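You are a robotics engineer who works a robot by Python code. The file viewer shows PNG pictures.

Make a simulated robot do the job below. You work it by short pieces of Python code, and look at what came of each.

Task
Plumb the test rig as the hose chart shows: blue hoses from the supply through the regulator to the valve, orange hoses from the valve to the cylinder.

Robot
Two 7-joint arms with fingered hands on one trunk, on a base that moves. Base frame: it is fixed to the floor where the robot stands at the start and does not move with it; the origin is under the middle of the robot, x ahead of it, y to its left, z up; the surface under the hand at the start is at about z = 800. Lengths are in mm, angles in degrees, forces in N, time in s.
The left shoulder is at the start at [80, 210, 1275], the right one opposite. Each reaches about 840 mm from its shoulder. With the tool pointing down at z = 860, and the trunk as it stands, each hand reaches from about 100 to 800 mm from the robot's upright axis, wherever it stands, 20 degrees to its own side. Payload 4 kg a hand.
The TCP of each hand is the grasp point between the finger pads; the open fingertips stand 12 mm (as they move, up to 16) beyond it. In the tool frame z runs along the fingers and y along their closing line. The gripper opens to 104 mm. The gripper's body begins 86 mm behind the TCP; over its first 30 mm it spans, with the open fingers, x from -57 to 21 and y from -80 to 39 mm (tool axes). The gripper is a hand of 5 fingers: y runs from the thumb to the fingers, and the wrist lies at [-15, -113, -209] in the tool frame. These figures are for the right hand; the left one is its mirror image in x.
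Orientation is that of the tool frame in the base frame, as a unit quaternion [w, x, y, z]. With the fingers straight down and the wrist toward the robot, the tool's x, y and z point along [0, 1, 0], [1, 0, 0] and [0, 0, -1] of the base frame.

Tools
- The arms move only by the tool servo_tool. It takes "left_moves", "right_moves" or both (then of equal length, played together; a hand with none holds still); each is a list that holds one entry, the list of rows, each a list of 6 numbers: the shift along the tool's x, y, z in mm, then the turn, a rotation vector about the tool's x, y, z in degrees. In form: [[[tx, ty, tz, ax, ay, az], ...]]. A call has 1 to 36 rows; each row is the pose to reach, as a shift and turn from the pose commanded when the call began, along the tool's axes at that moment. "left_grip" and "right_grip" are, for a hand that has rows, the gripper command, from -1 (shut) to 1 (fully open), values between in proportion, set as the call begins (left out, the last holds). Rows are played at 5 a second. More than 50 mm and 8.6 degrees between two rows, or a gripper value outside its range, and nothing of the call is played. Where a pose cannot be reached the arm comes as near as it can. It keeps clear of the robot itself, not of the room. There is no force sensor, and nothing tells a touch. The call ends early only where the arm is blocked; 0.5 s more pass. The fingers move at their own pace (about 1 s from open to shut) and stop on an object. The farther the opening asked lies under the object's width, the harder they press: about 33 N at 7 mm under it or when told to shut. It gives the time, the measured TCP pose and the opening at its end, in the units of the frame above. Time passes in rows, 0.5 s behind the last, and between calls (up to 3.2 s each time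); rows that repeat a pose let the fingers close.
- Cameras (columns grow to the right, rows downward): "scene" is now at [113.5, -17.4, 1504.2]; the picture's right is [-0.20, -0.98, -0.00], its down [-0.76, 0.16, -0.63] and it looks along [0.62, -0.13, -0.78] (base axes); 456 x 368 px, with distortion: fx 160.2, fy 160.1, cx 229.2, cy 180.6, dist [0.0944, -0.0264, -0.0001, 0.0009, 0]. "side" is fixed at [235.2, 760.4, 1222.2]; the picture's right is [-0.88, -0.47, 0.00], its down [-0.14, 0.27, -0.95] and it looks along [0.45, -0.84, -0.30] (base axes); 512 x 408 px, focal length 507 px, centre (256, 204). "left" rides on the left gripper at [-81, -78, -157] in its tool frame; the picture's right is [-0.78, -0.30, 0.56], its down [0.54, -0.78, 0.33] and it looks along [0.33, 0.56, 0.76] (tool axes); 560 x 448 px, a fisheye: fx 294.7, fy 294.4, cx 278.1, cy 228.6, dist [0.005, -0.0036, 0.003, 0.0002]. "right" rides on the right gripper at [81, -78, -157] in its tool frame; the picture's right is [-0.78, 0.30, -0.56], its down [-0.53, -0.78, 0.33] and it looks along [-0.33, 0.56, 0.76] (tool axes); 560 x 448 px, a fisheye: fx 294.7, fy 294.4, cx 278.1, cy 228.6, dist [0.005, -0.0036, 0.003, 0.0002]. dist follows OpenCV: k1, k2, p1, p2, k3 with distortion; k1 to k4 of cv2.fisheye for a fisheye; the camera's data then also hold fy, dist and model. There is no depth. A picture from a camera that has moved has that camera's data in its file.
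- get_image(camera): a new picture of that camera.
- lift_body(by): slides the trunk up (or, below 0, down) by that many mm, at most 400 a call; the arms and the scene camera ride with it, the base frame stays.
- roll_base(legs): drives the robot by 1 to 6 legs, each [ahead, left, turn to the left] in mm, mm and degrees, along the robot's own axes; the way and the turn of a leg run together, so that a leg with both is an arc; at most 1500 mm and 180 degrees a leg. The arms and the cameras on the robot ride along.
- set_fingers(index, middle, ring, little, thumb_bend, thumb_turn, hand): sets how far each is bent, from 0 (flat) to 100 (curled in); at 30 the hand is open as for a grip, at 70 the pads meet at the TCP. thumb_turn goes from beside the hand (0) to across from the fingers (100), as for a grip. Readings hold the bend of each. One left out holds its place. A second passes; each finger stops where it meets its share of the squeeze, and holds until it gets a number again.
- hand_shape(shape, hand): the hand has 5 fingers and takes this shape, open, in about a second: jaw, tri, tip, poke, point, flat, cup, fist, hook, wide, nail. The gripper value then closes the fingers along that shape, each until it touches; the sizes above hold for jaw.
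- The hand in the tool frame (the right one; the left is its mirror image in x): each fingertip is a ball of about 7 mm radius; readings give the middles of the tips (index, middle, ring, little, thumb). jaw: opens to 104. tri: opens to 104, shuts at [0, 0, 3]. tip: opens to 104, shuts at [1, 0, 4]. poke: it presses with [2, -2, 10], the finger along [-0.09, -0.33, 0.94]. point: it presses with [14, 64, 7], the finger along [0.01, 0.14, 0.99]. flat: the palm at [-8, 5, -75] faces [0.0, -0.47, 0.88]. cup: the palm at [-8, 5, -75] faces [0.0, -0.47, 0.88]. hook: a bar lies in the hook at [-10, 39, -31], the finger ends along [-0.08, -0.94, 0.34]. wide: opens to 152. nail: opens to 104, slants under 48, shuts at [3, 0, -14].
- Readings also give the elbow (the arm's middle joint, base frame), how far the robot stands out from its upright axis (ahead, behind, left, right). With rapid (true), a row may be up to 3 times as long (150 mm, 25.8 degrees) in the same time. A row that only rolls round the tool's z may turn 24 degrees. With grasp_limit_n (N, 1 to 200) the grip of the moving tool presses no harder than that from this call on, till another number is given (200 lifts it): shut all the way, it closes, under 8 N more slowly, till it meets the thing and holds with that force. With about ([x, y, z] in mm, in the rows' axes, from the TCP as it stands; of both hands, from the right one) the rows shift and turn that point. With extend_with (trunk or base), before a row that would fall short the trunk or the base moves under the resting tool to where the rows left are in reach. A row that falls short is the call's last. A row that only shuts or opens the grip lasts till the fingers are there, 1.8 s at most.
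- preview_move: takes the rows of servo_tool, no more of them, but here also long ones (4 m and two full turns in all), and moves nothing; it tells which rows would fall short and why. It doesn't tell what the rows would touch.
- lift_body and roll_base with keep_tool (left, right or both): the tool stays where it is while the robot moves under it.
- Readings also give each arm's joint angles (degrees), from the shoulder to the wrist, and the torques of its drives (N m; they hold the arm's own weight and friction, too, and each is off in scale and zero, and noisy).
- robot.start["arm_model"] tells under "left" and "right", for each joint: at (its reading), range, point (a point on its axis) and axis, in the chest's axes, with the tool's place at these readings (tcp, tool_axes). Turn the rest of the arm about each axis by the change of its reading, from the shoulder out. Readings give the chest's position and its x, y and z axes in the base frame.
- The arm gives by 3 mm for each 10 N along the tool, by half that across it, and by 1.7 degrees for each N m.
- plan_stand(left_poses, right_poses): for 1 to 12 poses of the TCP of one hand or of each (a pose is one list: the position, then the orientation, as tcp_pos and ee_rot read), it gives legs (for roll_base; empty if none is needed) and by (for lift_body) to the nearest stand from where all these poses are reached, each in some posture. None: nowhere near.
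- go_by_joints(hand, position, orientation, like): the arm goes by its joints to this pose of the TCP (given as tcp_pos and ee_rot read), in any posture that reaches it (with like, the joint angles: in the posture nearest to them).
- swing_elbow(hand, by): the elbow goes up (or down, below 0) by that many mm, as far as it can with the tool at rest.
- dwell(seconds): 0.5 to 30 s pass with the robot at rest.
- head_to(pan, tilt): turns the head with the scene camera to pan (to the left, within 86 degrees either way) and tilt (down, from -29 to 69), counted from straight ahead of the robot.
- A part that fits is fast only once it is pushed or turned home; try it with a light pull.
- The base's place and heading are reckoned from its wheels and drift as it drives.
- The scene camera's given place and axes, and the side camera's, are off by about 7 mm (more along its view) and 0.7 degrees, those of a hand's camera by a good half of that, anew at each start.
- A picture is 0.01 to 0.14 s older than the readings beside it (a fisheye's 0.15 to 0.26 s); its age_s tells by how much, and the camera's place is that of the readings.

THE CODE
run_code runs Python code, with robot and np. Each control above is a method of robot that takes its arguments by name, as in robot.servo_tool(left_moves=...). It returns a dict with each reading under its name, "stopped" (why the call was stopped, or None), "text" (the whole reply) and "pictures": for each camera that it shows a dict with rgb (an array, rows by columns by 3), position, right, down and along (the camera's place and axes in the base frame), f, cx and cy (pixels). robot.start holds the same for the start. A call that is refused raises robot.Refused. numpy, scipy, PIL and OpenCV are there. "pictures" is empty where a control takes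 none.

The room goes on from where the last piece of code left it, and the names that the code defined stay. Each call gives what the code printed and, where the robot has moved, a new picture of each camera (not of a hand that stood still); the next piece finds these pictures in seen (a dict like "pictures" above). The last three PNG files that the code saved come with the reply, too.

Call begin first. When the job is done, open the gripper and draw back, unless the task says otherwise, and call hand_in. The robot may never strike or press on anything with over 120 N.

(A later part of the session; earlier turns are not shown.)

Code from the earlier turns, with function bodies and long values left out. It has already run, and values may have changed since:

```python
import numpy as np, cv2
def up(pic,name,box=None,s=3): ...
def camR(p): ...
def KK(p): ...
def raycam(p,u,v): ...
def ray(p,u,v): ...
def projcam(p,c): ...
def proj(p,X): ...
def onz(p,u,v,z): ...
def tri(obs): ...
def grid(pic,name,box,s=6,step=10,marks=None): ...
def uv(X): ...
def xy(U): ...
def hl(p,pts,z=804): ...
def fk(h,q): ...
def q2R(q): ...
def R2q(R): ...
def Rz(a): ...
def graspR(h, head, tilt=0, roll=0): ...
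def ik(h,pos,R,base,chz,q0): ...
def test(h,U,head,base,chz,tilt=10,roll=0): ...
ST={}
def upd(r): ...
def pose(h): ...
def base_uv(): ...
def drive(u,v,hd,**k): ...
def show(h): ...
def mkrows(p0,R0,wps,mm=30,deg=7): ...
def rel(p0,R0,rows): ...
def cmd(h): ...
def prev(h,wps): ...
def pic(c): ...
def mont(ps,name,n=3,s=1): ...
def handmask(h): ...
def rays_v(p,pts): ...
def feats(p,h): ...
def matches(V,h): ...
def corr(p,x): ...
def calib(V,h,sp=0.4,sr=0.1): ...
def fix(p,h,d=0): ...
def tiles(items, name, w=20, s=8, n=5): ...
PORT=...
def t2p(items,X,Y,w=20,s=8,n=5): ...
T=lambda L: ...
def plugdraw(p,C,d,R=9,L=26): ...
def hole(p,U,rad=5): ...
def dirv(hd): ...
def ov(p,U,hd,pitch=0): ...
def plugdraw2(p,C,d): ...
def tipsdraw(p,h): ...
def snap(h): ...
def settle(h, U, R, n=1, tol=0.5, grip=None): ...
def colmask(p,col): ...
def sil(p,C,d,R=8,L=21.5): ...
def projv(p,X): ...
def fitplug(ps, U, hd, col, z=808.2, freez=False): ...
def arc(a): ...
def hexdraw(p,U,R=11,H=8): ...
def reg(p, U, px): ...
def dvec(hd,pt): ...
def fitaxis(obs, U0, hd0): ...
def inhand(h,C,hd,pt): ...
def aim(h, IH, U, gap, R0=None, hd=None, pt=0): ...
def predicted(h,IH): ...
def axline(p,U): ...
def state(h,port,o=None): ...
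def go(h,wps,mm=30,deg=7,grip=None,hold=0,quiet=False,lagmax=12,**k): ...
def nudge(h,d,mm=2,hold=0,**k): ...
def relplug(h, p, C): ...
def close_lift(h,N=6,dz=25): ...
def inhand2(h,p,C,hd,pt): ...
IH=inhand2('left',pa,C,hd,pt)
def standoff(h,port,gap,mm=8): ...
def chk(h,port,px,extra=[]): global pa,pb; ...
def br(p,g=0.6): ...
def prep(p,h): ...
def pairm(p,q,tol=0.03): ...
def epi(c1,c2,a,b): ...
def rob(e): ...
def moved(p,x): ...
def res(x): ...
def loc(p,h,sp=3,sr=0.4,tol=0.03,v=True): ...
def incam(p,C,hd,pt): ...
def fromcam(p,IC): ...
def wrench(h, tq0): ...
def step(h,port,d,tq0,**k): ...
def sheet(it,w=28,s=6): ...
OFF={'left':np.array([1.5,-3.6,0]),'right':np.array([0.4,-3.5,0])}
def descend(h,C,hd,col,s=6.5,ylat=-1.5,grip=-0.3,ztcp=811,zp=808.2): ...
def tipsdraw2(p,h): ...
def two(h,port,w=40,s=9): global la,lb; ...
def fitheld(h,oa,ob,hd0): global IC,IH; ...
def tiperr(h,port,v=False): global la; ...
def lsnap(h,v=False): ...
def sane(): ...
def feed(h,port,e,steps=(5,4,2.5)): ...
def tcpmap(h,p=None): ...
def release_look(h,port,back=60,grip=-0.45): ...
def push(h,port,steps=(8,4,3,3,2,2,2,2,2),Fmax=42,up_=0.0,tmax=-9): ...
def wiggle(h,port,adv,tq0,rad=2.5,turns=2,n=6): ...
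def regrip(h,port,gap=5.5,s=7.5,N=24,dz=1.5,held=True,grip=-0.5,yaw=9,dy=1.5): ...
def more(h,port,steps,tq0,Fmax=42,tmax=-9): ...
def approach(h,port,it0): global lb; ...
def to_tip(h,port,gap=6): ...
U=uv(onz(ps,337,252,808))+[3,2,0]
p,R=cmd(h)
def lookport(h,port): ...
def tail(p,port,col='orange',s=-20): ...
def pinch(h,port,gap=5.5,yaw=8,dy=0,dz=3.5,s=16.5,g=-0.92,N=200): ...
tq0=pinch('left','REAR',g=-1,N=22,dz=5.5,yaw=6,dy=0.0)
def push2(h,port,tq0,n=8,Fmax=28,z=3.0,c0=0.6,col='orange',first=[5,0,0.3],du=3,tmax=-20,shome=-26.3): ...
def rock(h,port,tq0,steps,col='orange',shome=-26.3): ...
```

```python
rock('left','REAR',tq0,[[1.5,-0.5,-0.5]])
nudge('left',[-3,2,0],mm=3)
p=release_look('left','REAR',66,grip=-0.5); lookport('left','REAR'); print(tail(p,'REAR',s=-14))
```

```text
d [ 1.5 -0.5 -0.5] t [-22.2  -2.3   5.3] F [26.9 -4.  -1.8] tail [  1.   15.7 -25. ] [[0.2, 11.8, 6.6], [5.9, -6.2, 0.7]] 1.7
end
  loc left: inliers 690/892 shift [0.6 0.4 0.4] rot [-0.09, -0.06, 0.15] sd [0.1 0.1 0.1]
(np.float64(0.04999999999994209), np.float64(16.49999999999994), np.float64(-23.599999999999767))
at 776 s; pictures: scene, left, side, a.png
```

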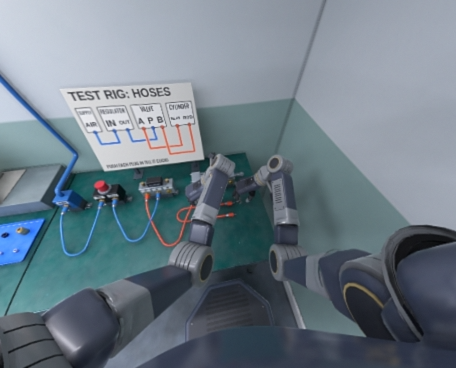

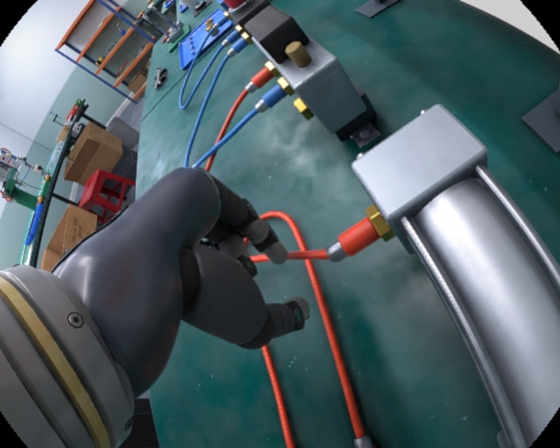

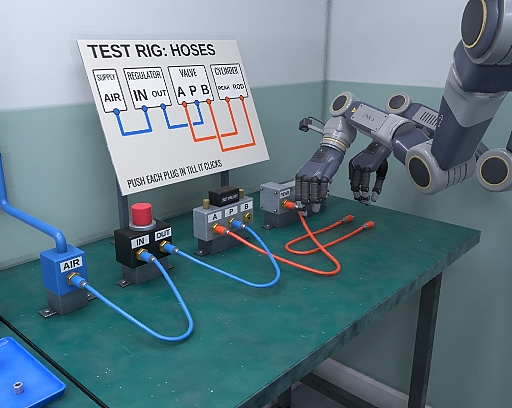

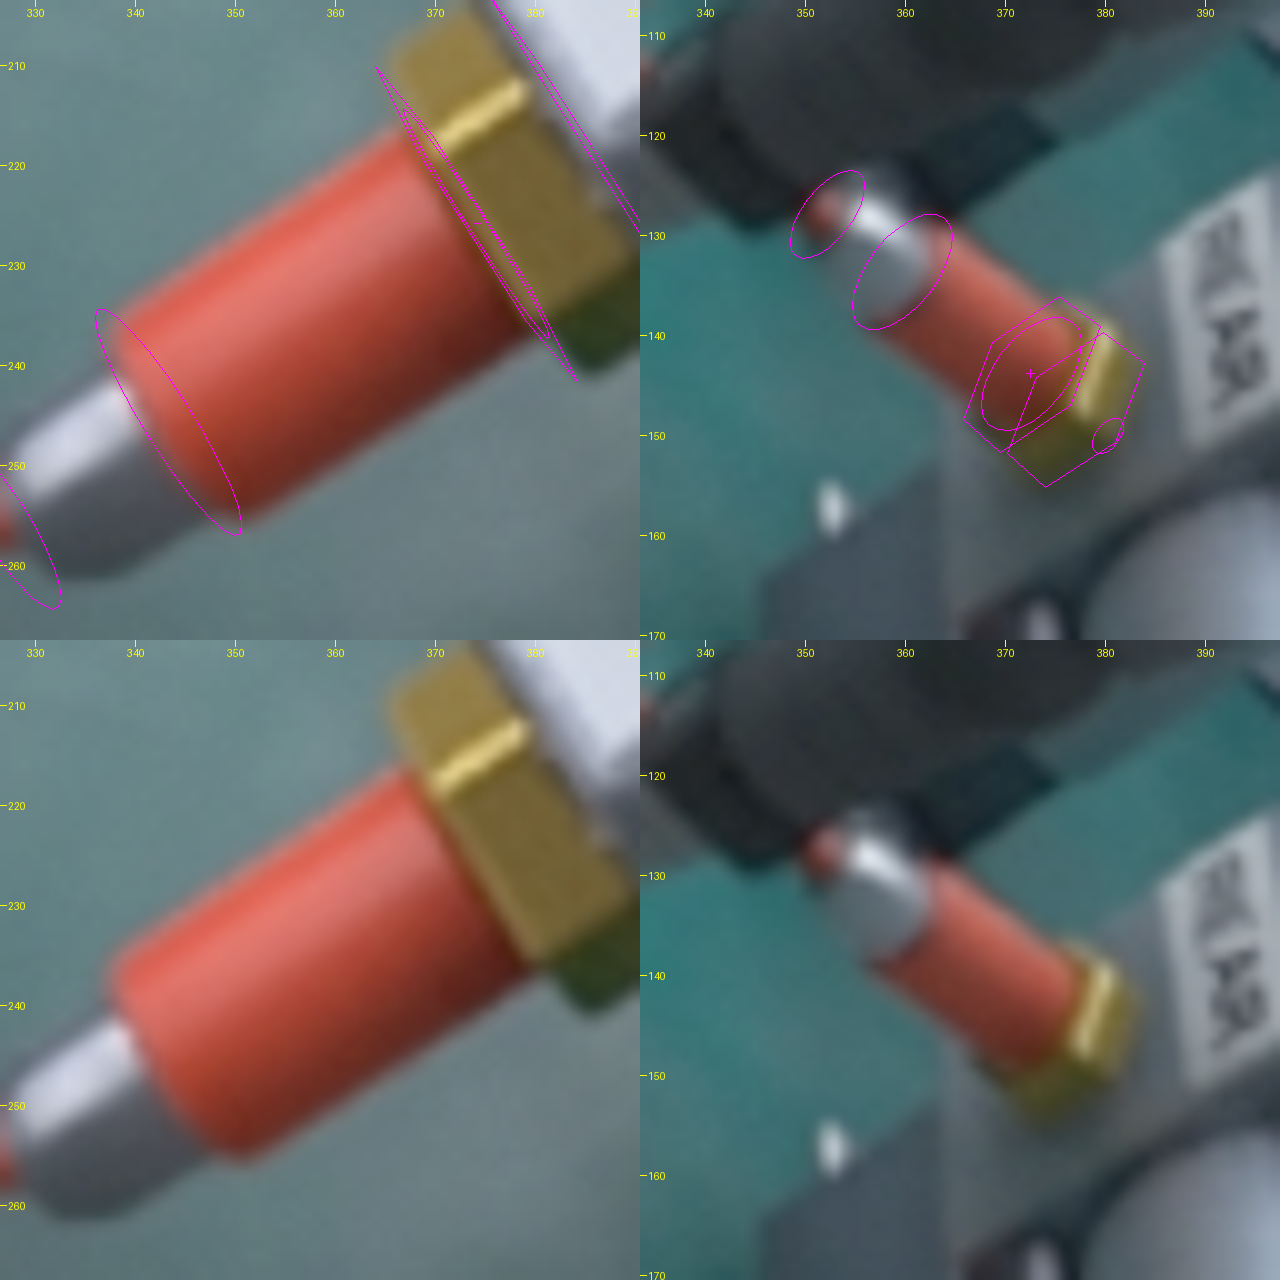

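```python
nudge('left',[0,0,55],mm=15)
w=[([640,-300,900],graspR('right',165)),([590,-400,890],graspR('right',135))]; prev('right',w)
go('right',w,mm=25,deg=6)
upd(robot.hand_shape(shape='tri',hand='left'))
w=[([660,-120,925],graspR('left',-30)),([667,-208,900],graspR('left',-94))]; prev('left',w)
go('left',w,mm=25,deg=7,grip=-0.45)
p=lsnap('left',True); g,hg=fitplug([p],[667,-212.8,808.2],-94,'orange'); print(g,hg)
tiles([(p,proj(p,xy(g)),ov(p,g,hg))],'a.png',w=50,s=7)
```

```text
every row is in reach
right fingertips at the last pose, as now bent (base frame): [[472.0, -525.0, 886.0], [481.0, -540.0, 886.0], [469.0, -565.0, 946.0], [473.0, -575.0, 952.0], [448.0, -549.0, 887.0]]
right uv [ 587.7 -397.4  890.1] head 134.9 pitch 0.2 roll 0.0 open 18.0 q [   5.   12.   27.  107.   32. -105.  -65.] elbow [ 304. -340.  948.]
   lag [-2.3  2.6  0.1] [ 0.2  0.  -0.1]
every row is in reach
left fingertips at the last pose, as now bent (base frame): [[639.0, -402.0, 897.0], [646.0, -387.0, 896.0], [590.0, -350.0, 955.0], [592.0, -338.0, 962.0], [532.0, -356.0, 898.0]]
left uv [ 666.2 -208.6  900.9] head -93.9 pitch -0.1 roll -0.1 open 26.2 q [-62.  31.  29.  86. -32. -79.  25.] elbow [316. -53. 978.]
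   lag [-0.8 -0.6  0.9] [0.1 0.1 0.1]
  loc left: inliers 109/243 shift [2.5 2.7 0.7] rot [-0.45, 0.09, 0.04] sd [0.2 0.1 0.2]
[ 667.1 -211.7  808.2] -91.88985143797612
at 785 s; pictures: scene, right, left, side, a.png
```

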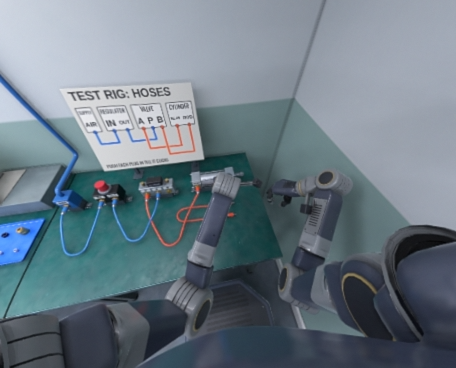

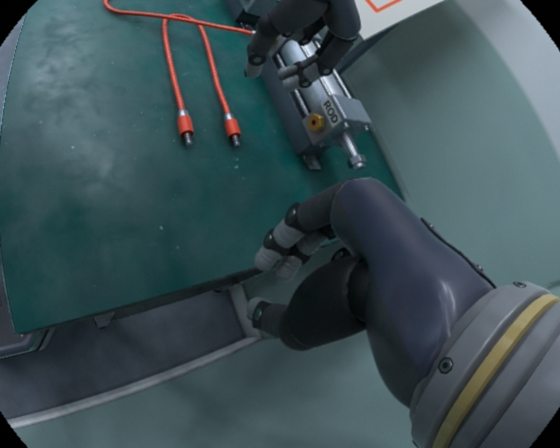

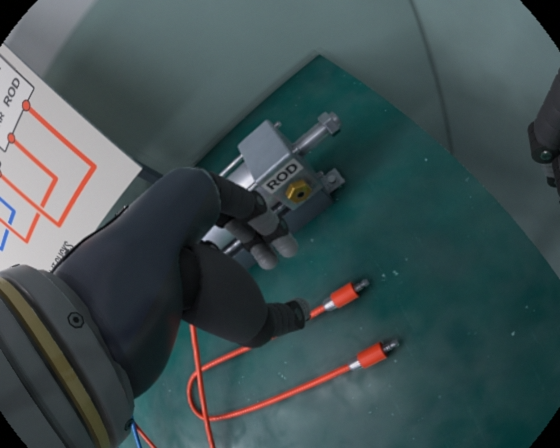

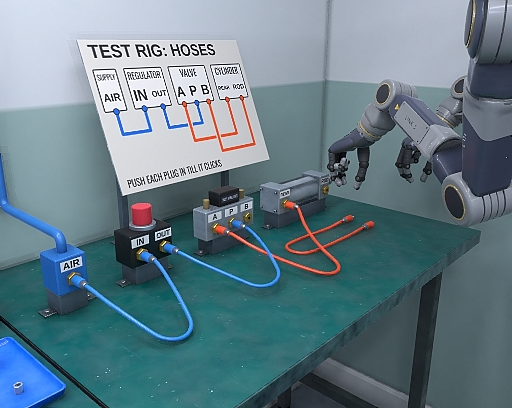

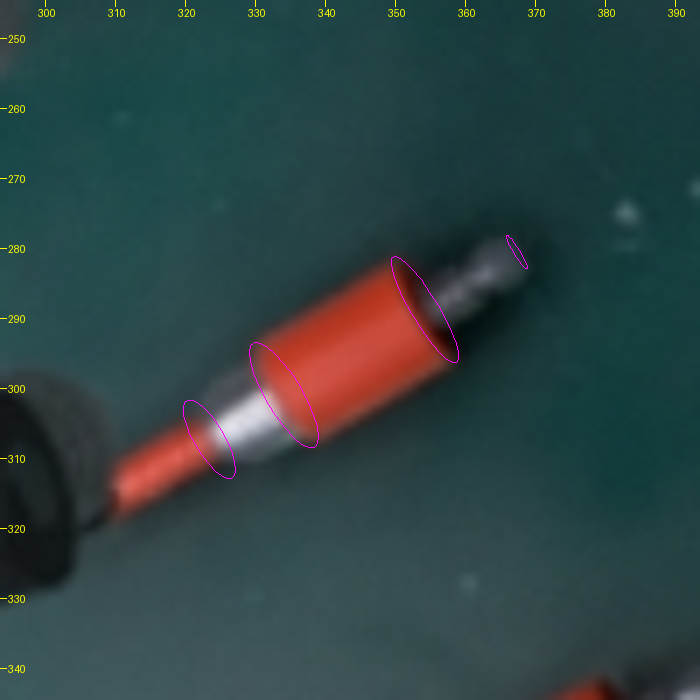

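```python
g,hg,p0=descend('left',g,hg,'orange',s=5.3,ylat=-1.5,grip=-0.45,ztcp=809)
```

```text
loc left: inliers 101/202 shift [ 0.6  1.6 -0.2] rot [-0.07, -0.08, -0.11] sd [0.3 0.2 0.2]
above [ 666.8 -212.2  808.2] -92.00395479462185 err [-3.6 -0.7 22.2]
down [ 666.8 -212.9  808.2] -91.86217029920186 in tool [-5.  -1.5  6.4]
left uv [ 667.8 -208.2  812.3] head -92.1 pitch -0.1 roll 0.1 open 29.7 q [-62.  25.  29.  75. -32. -66.  35.] elbow [304. -28. 968.]
at 789 s; pictures: scene, left, side, a.png
```

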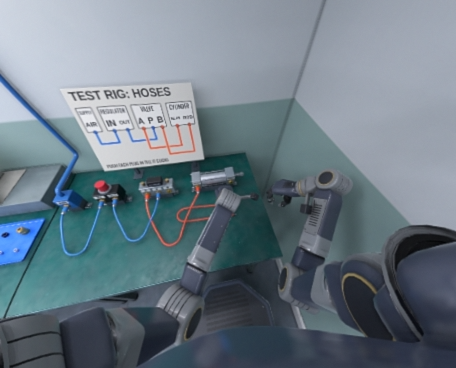

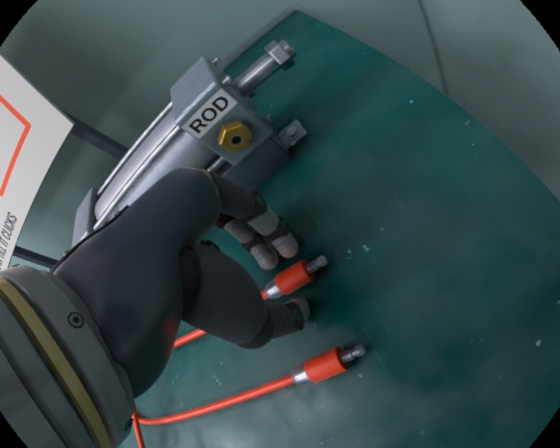

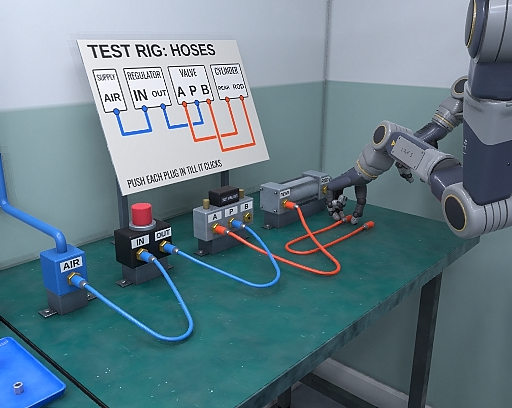

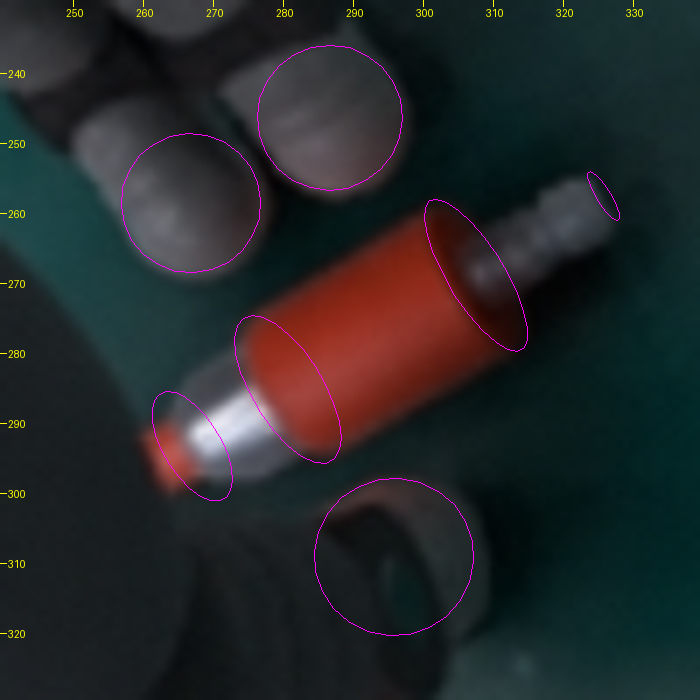

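```python
nudge('left',[0,0,-1.2]); show('left')
close_lift('left',N=10,dz=30)
```

```text
left uv [ 667.4 -208.5  812.5] head -92.2 pitch -0.1 roll 0.1 open 28.6 q [-62.  25.  29.  75. -32. -66.  35.] elbow [304. -28. 968.]
[[-8.2, 8.1, 4.2], [7.7, 7.9, 4.1], [1.4, -16.7, 4.1]] 2.4
[[-9.3, 7.8, 4.0], [9.6, 8.2, 4.9], [1.1, -16.4, 4.4]] 1.7
at 795 s; pictures: scene, left, side, a.png
```

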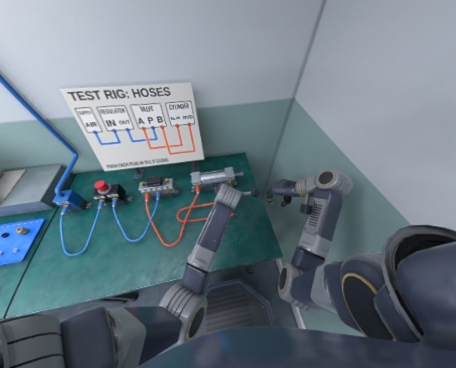

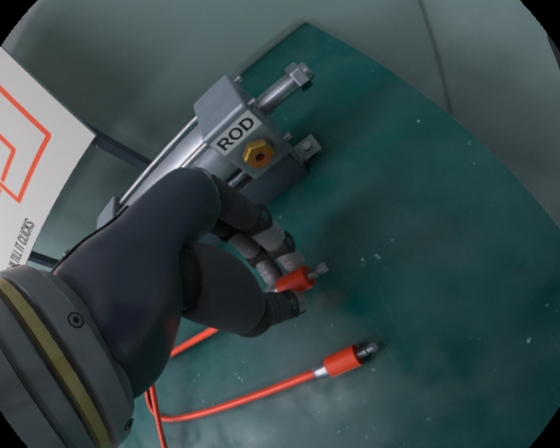

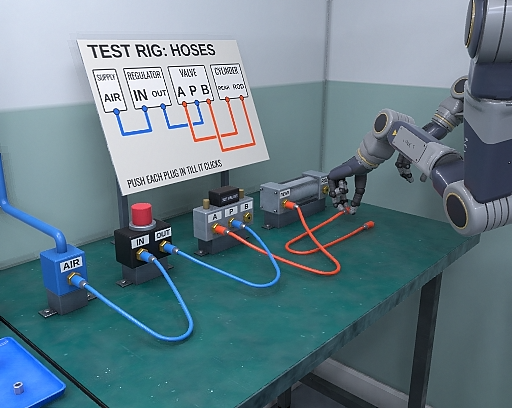

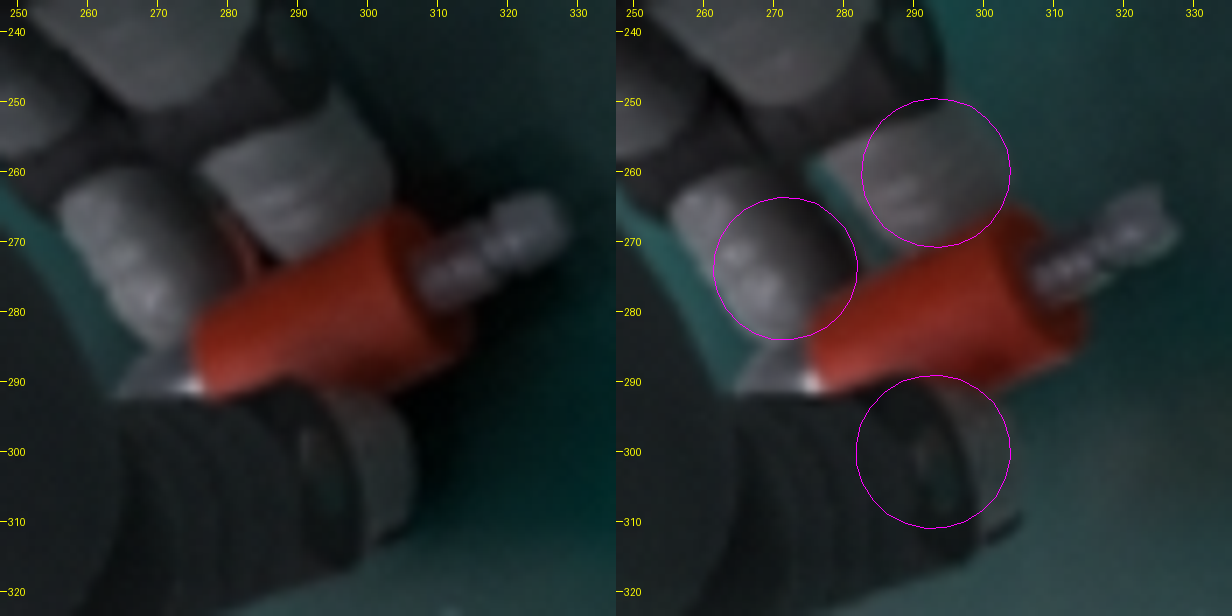

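```python
la=lsnap('left',True); lb=lsnap('right',True); t=xy(tcpmap('left',la)[0]); print(uv(t))
s_=pic('side')
tiles([(br(la,.7),(297,278),tipsdraw(la,'left')),(br(lb,.6),proj(lb,t+xy([0,0,-4])),[])],'a.png',w=34,s=10,n=2)
```

```text
loc left: inliers 99/183 shift [1.5 1.  1.7] rot [-0.21, 0.07, -0.17] sd [0.2 0.1 0.2]
  loc right: inliers 39/106 shift [ 1.3 -1.3 -0.6] rot [0.11, -0.2, 0.14] sd [0.2 0.4 0.3]
[ 667.7 -206.7  839.9]
at 796 s; pictures: scene, side, a.png
```

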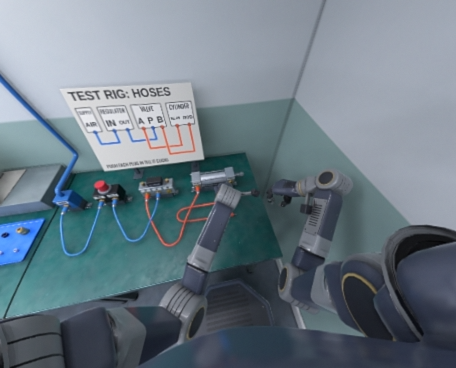

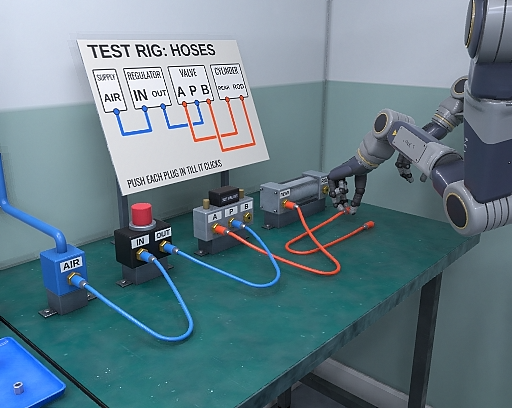

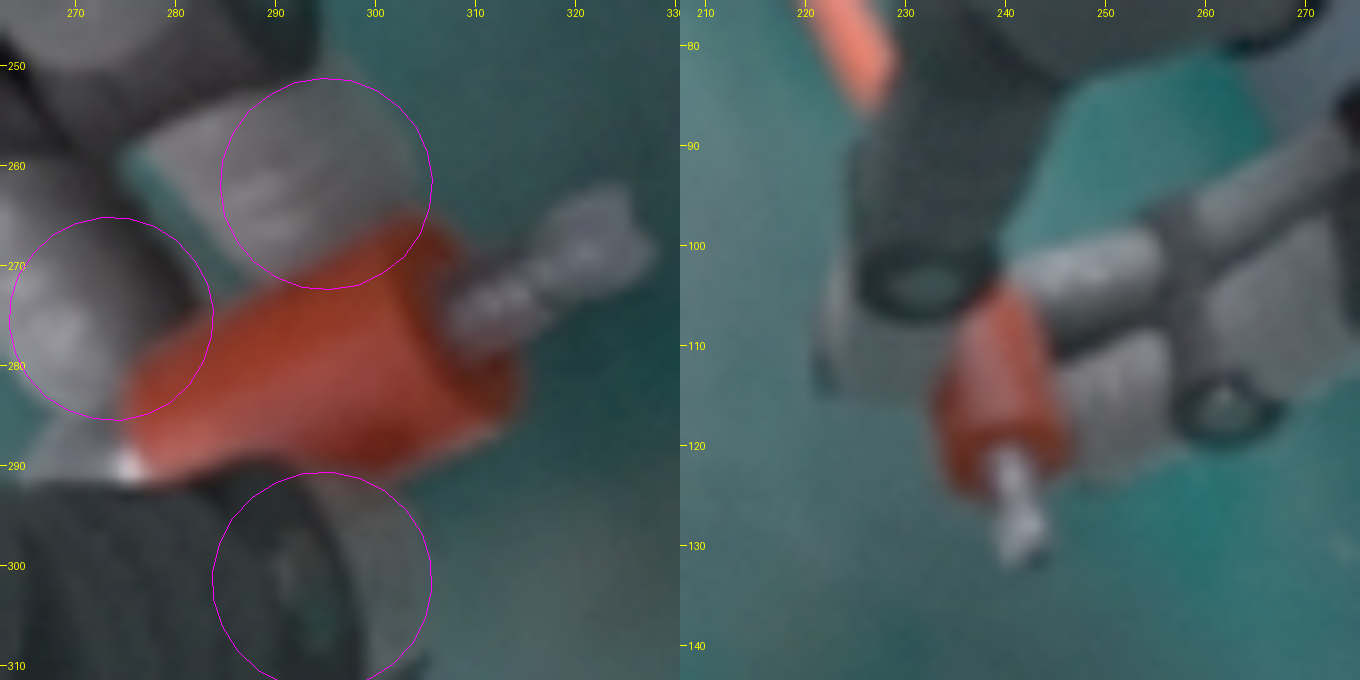

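```python
go('left',[([655,-280,925],graspR('left',-90))],mm=8,deg=4)
print([ST['left_fingertips'][i] for i in (0,1,4)],ST['left_opening']); q=snap('right')
tiles([(q,(200,90),[])],'a.png',w=110,s=4)
```

```text
left uv [ 655.  -278.5  925.4] head -90.0 pitch -0.3 roll -0.4 open 1.8 q [-66.  40.  26.  75. -40. -83.  36.] elbow [ 327.  -95. 1007.]
   lag [0.  1.5 0.4] [0.4 0.3 0. ]
[[-9.3, 7.8, 4.0], [8.3, 8.0, 4.1], [1.1, -16.4, 4.4]] 1.8
at 800 s; pictures: scene, left, side, a.png
```

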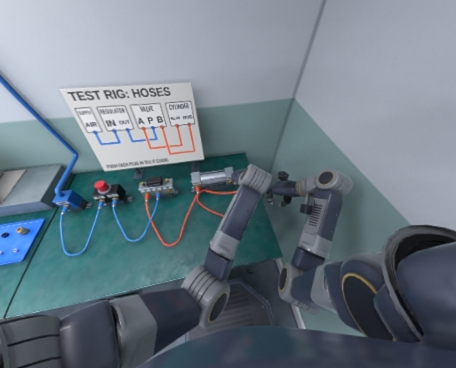

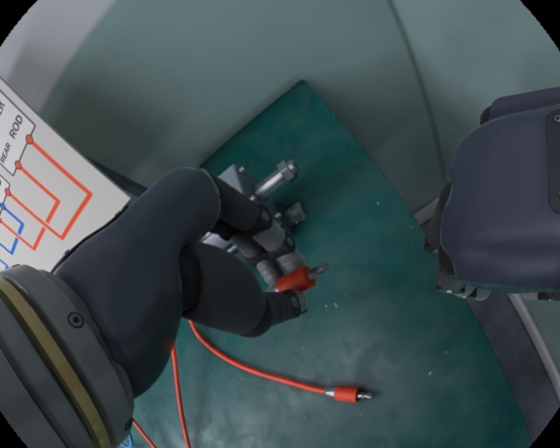

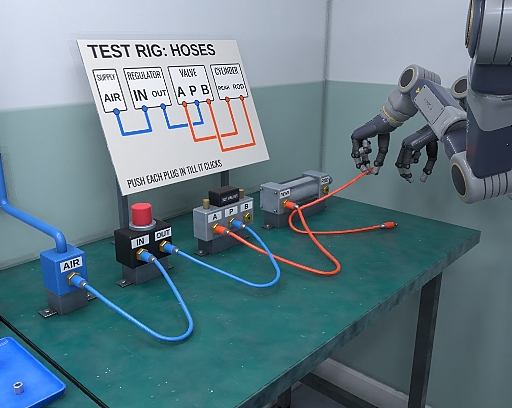

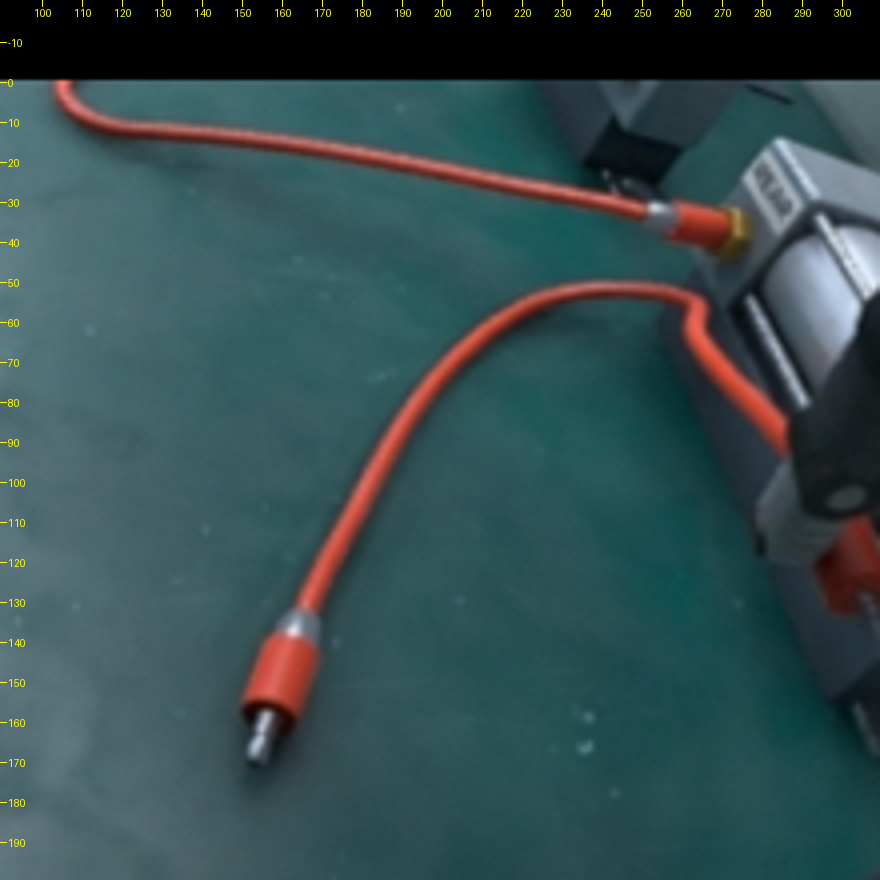

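```python
go('left',[([650,-240,965],graspR('left',-50)),([650,-170,985],graspR('left',-25))],mm=8,deg=3)
print([ST['left_fingertips'][i] for i in (0,1,4)],ST['left_opening']); q=snap('right'); s_=pic('side')
tiles([(q,(200,100),[]),(s_,(330,220),[])],'a.png',w=100,s=3,n=2)
```

```text
left uv [ 648.4 -170.1  985.7] head -25.0 pitch 0.0 roll -0.1 open 2.1 q [ -68.   56.   40.   69.  -75. -110.   77.] elbow [ 342. -152. 1061.]
   lag [-1.6 -0.1  0.7] [-0.1  0.  -0. ]
[[-9.3, 7.8, 4.0], [8.7, 8.7, 5.0], [0.5, -16.7, 3.7]] 2.1
at 805 s; pictures: scene, left, side, a.png
```

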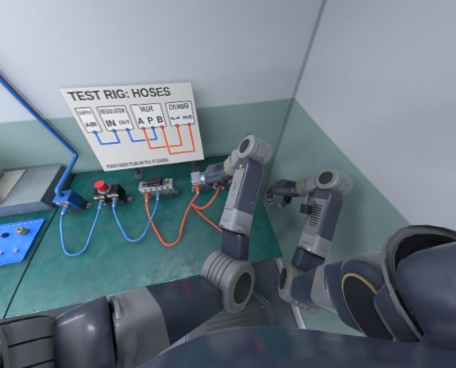

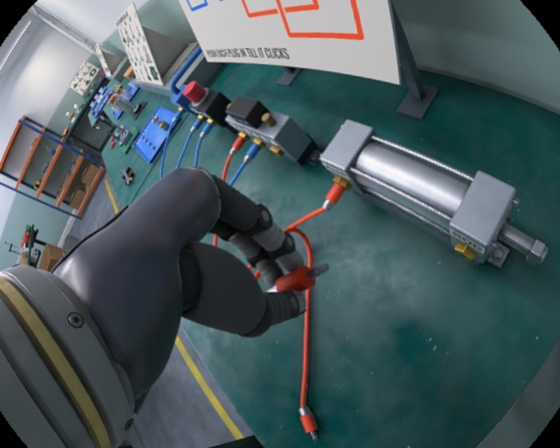

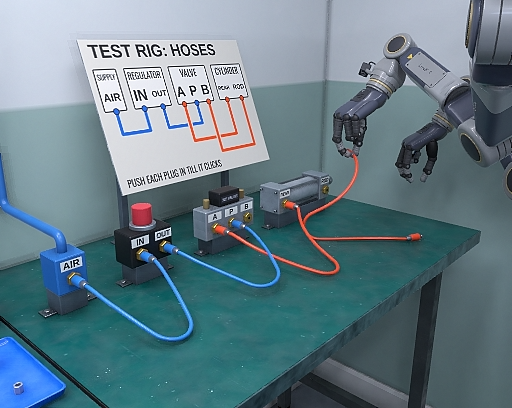

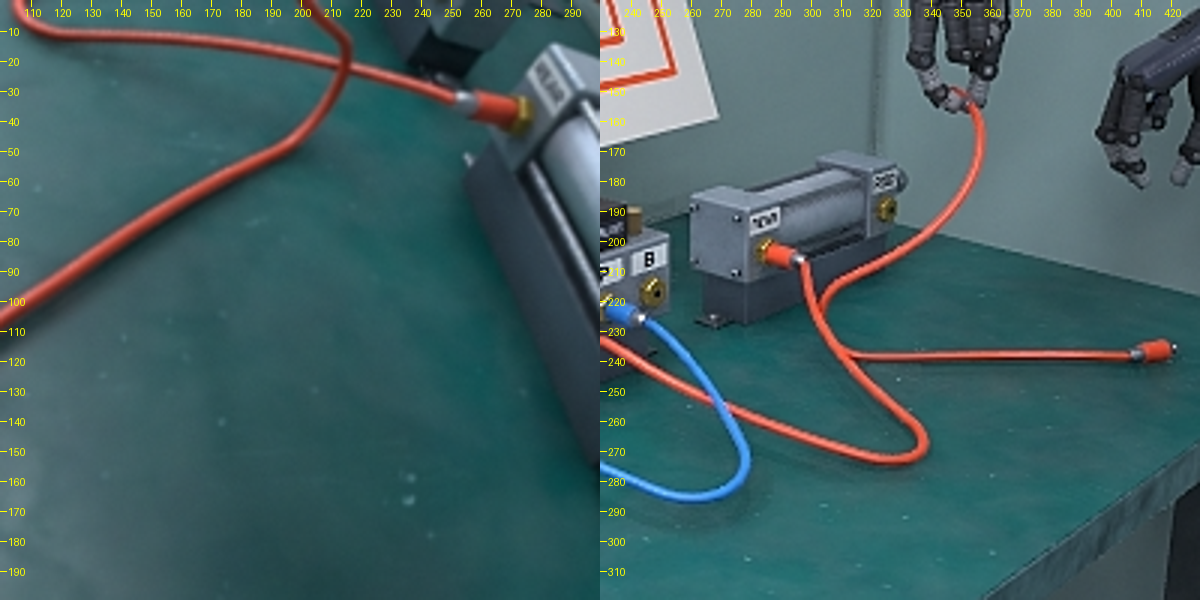

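```python
go('left',[([650,-60,990],graspR('left',-22)),([655,50,965],graspR('left',-12))],mm=9,deg=3)
print([ST['left_fingertips'][i] for i in (0,1,4)],ST['left_opening']); q=snap('right'); s_=pic('side')
tiles([(q,(150,100),[]),(s_,(320,220),[])],'a.png',w=100,s=3,n=2)
```

```text
left uv [656.   50.9 965.6] head -12.4 pitch -0.4 roll 0.0 open 2.1 q [-59.  47.  57.  93. -77. -98.  57.] elbow [ 356. -113. 1032.]
   lag [1.  0.9 0.6] [ 0.2  0.3 -0.4]
[[-9.3, 7.8, 4.0], [8.7, 8.7, 5.0], [0.5, -16.7, 3.7]] 2.1
at 812 s; pictures: scene, left, side, a.png
```

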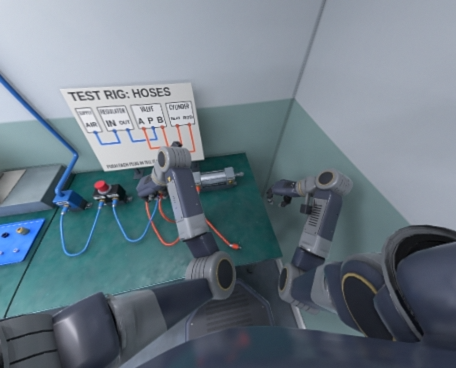

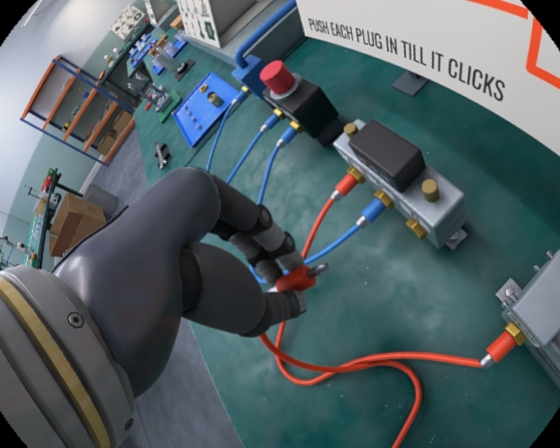

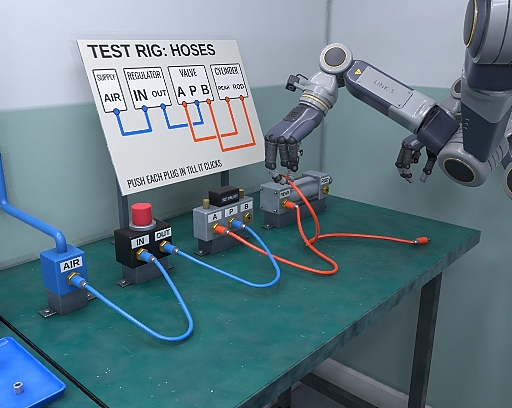

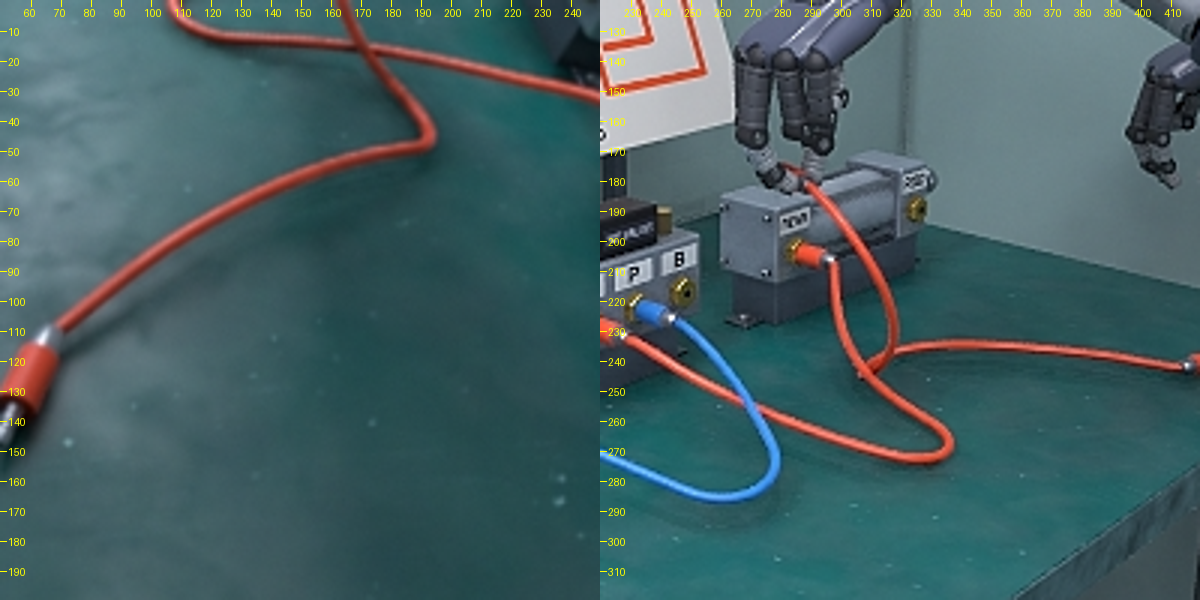

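```python
go('left',[([672,54,866],graspR('left',-10))],mm=8,deg=3)
go('right',[([620,-330,900],graspR('right',155)),([650,-150,885],graspR('right',170))],mm=25,deg=6)
two('left','B')
```

```text
left uv [669.4  53.8 864.8] head -10.1 pitch -0.1 roll 0.4 open 2.3 q [-58.  40.  63.  81. -71. -89.  72.] elbow [ 342.  -91. 1007.]
   lag [-2.6 -0.2 -1.2] [ 0.4 -0.1 -0.1]
right uv [ 647.5 -150.4  886.3] head 169.8 pitch 0.1 roll -0.0 open 18.0 q [-19.  27.   9.  85.  30. -96. -62.] elbow [ 375. -305.  969.]
   lag [-2.5 -0.4  1.3] [ 0.   0.1 -0.2]
  loc left: inliers 1143/1425 shift [ 0.5  0.6 -0.5] rot [-0.18, -0.03, -0.01] sd [0.1 0.1 0.2]
  loc right: inliers 377/565 shift [-0.4  1.7  0.5] rot [-0.03, -0.0, 0.04] sd [0.2 0.2 0.1]
[[-9.3, 7.8, 4.0], [8.6, 8.1, 4.1], [0.8, -16.6, 3.5]] 2.5
at 819 s; pictures: scene, right, left, side, a.png
```

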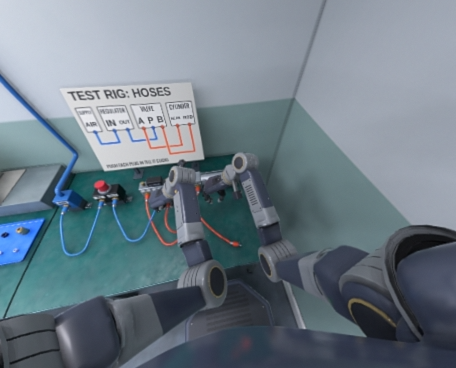

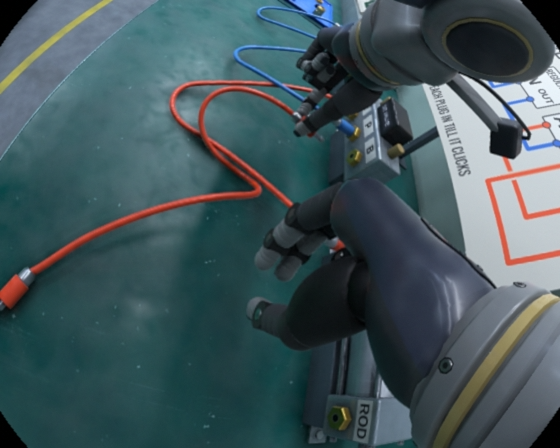

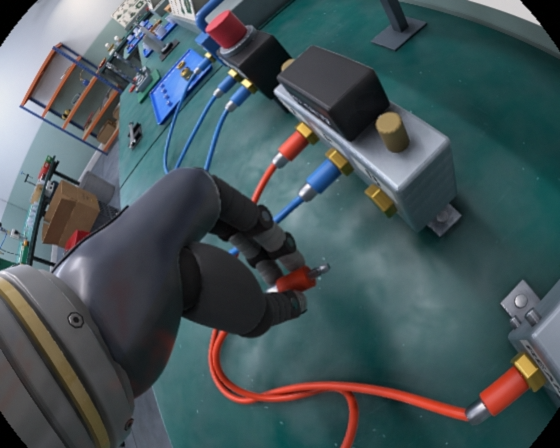

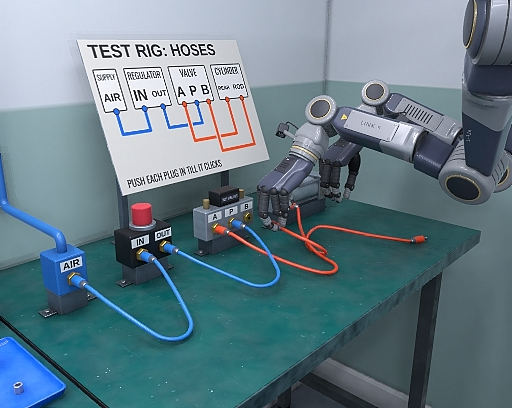

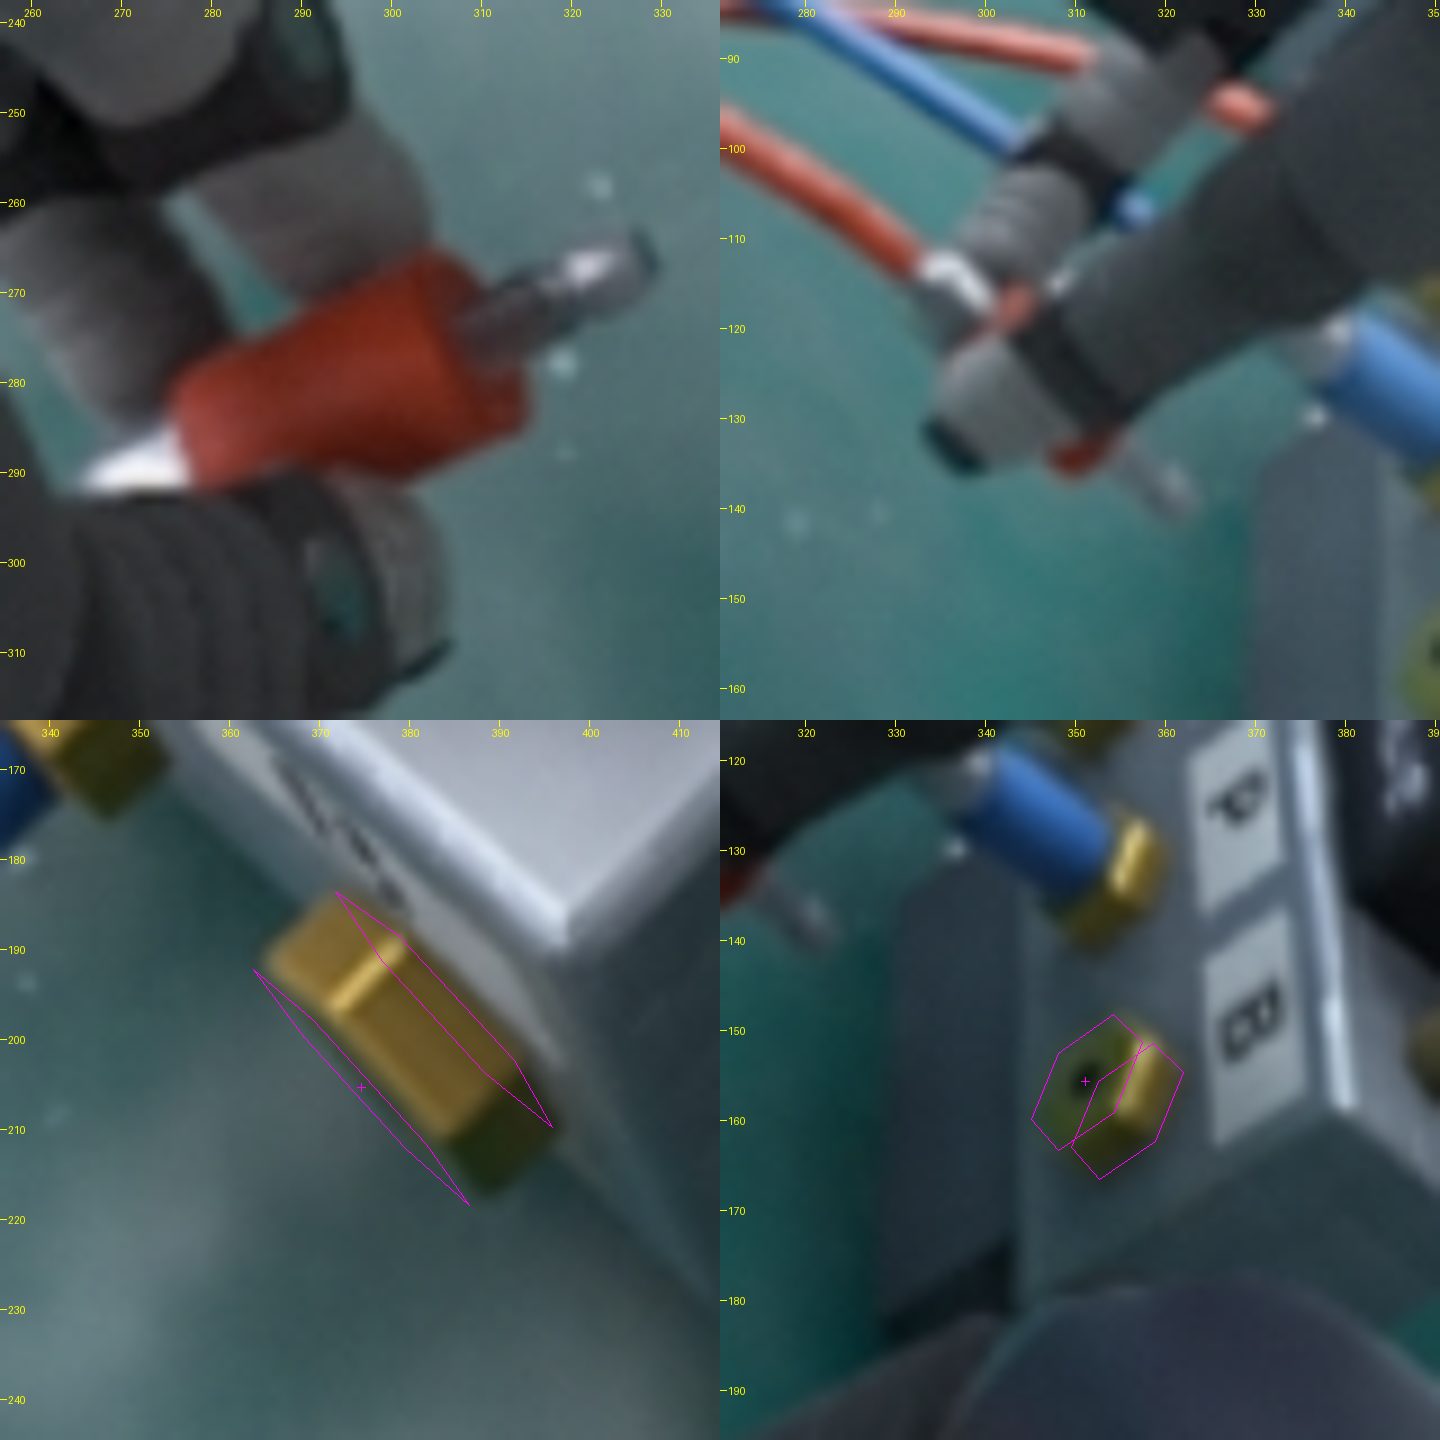

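```python
it0=fitheld('left',[(323.3,268.3),(308.4,275.5),None],[(321.3,138.8),(311.4,131.2),(294.5,116)],-5); sane()
tiles(it0,'a.png',w=36,s=9,n=2)
print('h',onz(lb,(13,292),808))
U,R=aim('left',IH,PORT['B'],-8); print(U); prev('left',[(U-OFF['left'],R)])
```

```text
C [673.9  49.7 860.2] head -16.1 pitch 1.9 res [-0.2  0.1  0.  -0.   0.1 -0.5  1.3  0.4 -1.2 -0.1]
in tool [-3.8 -4.5  6.5] [-99.4 -10.4  -3.7]
Traceback (most recent call last):
  File "code127", line 3, in <module>
    print('h',onz(lb,(13,292),808))
              ~~~^^^^^^^^^^^^^^^^^
TypeError: onz() missing 1 required positional argument: 'z'
at 819 s; pictures: a.png
```

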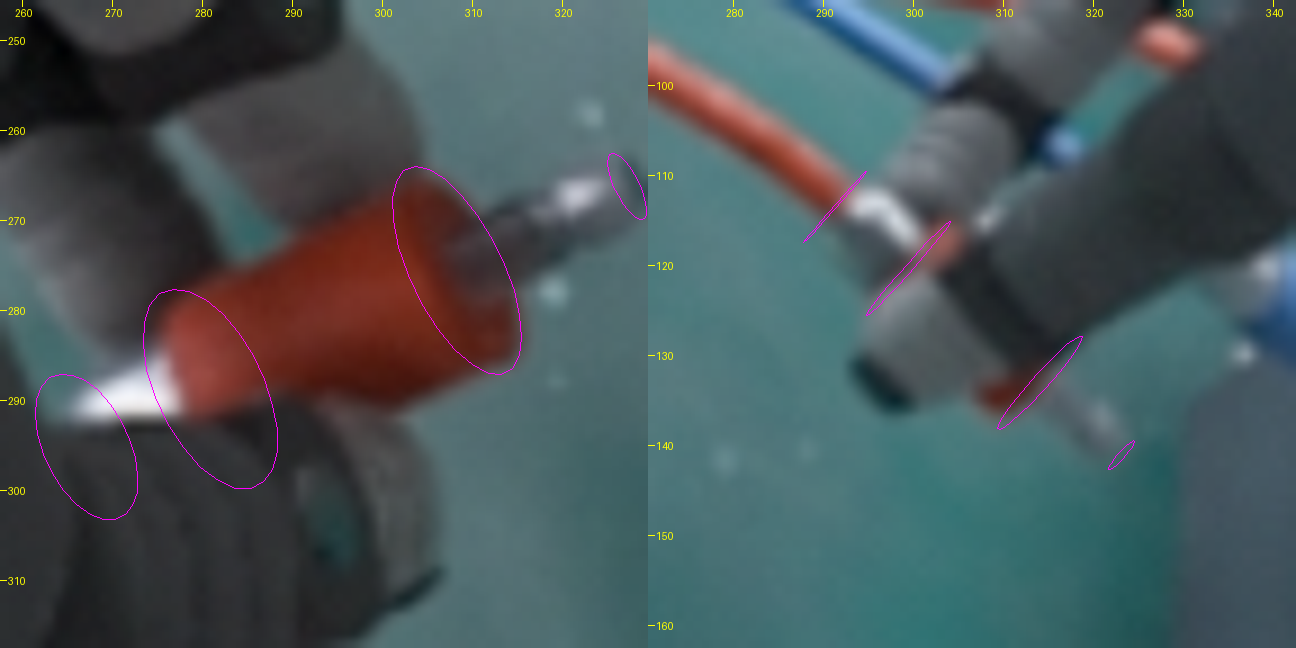

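```python
print('h',onz(lb,13,292,808))
U,R=aim('left',IH,PORT['B'],-8); print(U); prev('left',[(U-OFF['left'],R)])
e=approach('left','B',it0)
```

```text
h [ 409.6 -325.6  808. ]
[723.3  57.  866.2]
every row is in reach
left fingertips at the last pose, as now bent (base frame): [[723.0, -128.0, 862.0], [705.0, -125.0, 862.0], [690.0, -135.0, 933.0], [678.0, -134.0, 938.0], [709.0, -150.0, 862.0]]
  loc left: inliers 753/966 shift [ 0.   0.1 -0.6] rot [-0.08, -0.06, -0.03] sd [0.1 0.1 0.1]
tip-port [-19.    1.4   1.2] head 0.5 pitch 0.0
tip-port [-11.1   0.4   0. ] head 0.5 pitch 0.0
  loc left: inliers 708/935 shift [-0.   0.7 -0.2] rot [-0.16, -0.05, 0.03] sd [0.1 0.1 0.1]
tip-port [-7.4  0.1  0.1] head 0.5 pitch -0.0
left uv [706.9  56.2 866. ] head 6.5 pitch -2.1 roll 0.1 open 1.9 q [-44.  51.  59.  61. -79. -94.  89.] elbow [ 414.  -94. 1048.]
at 826 s; pictures: scene, left, side, a.png
```

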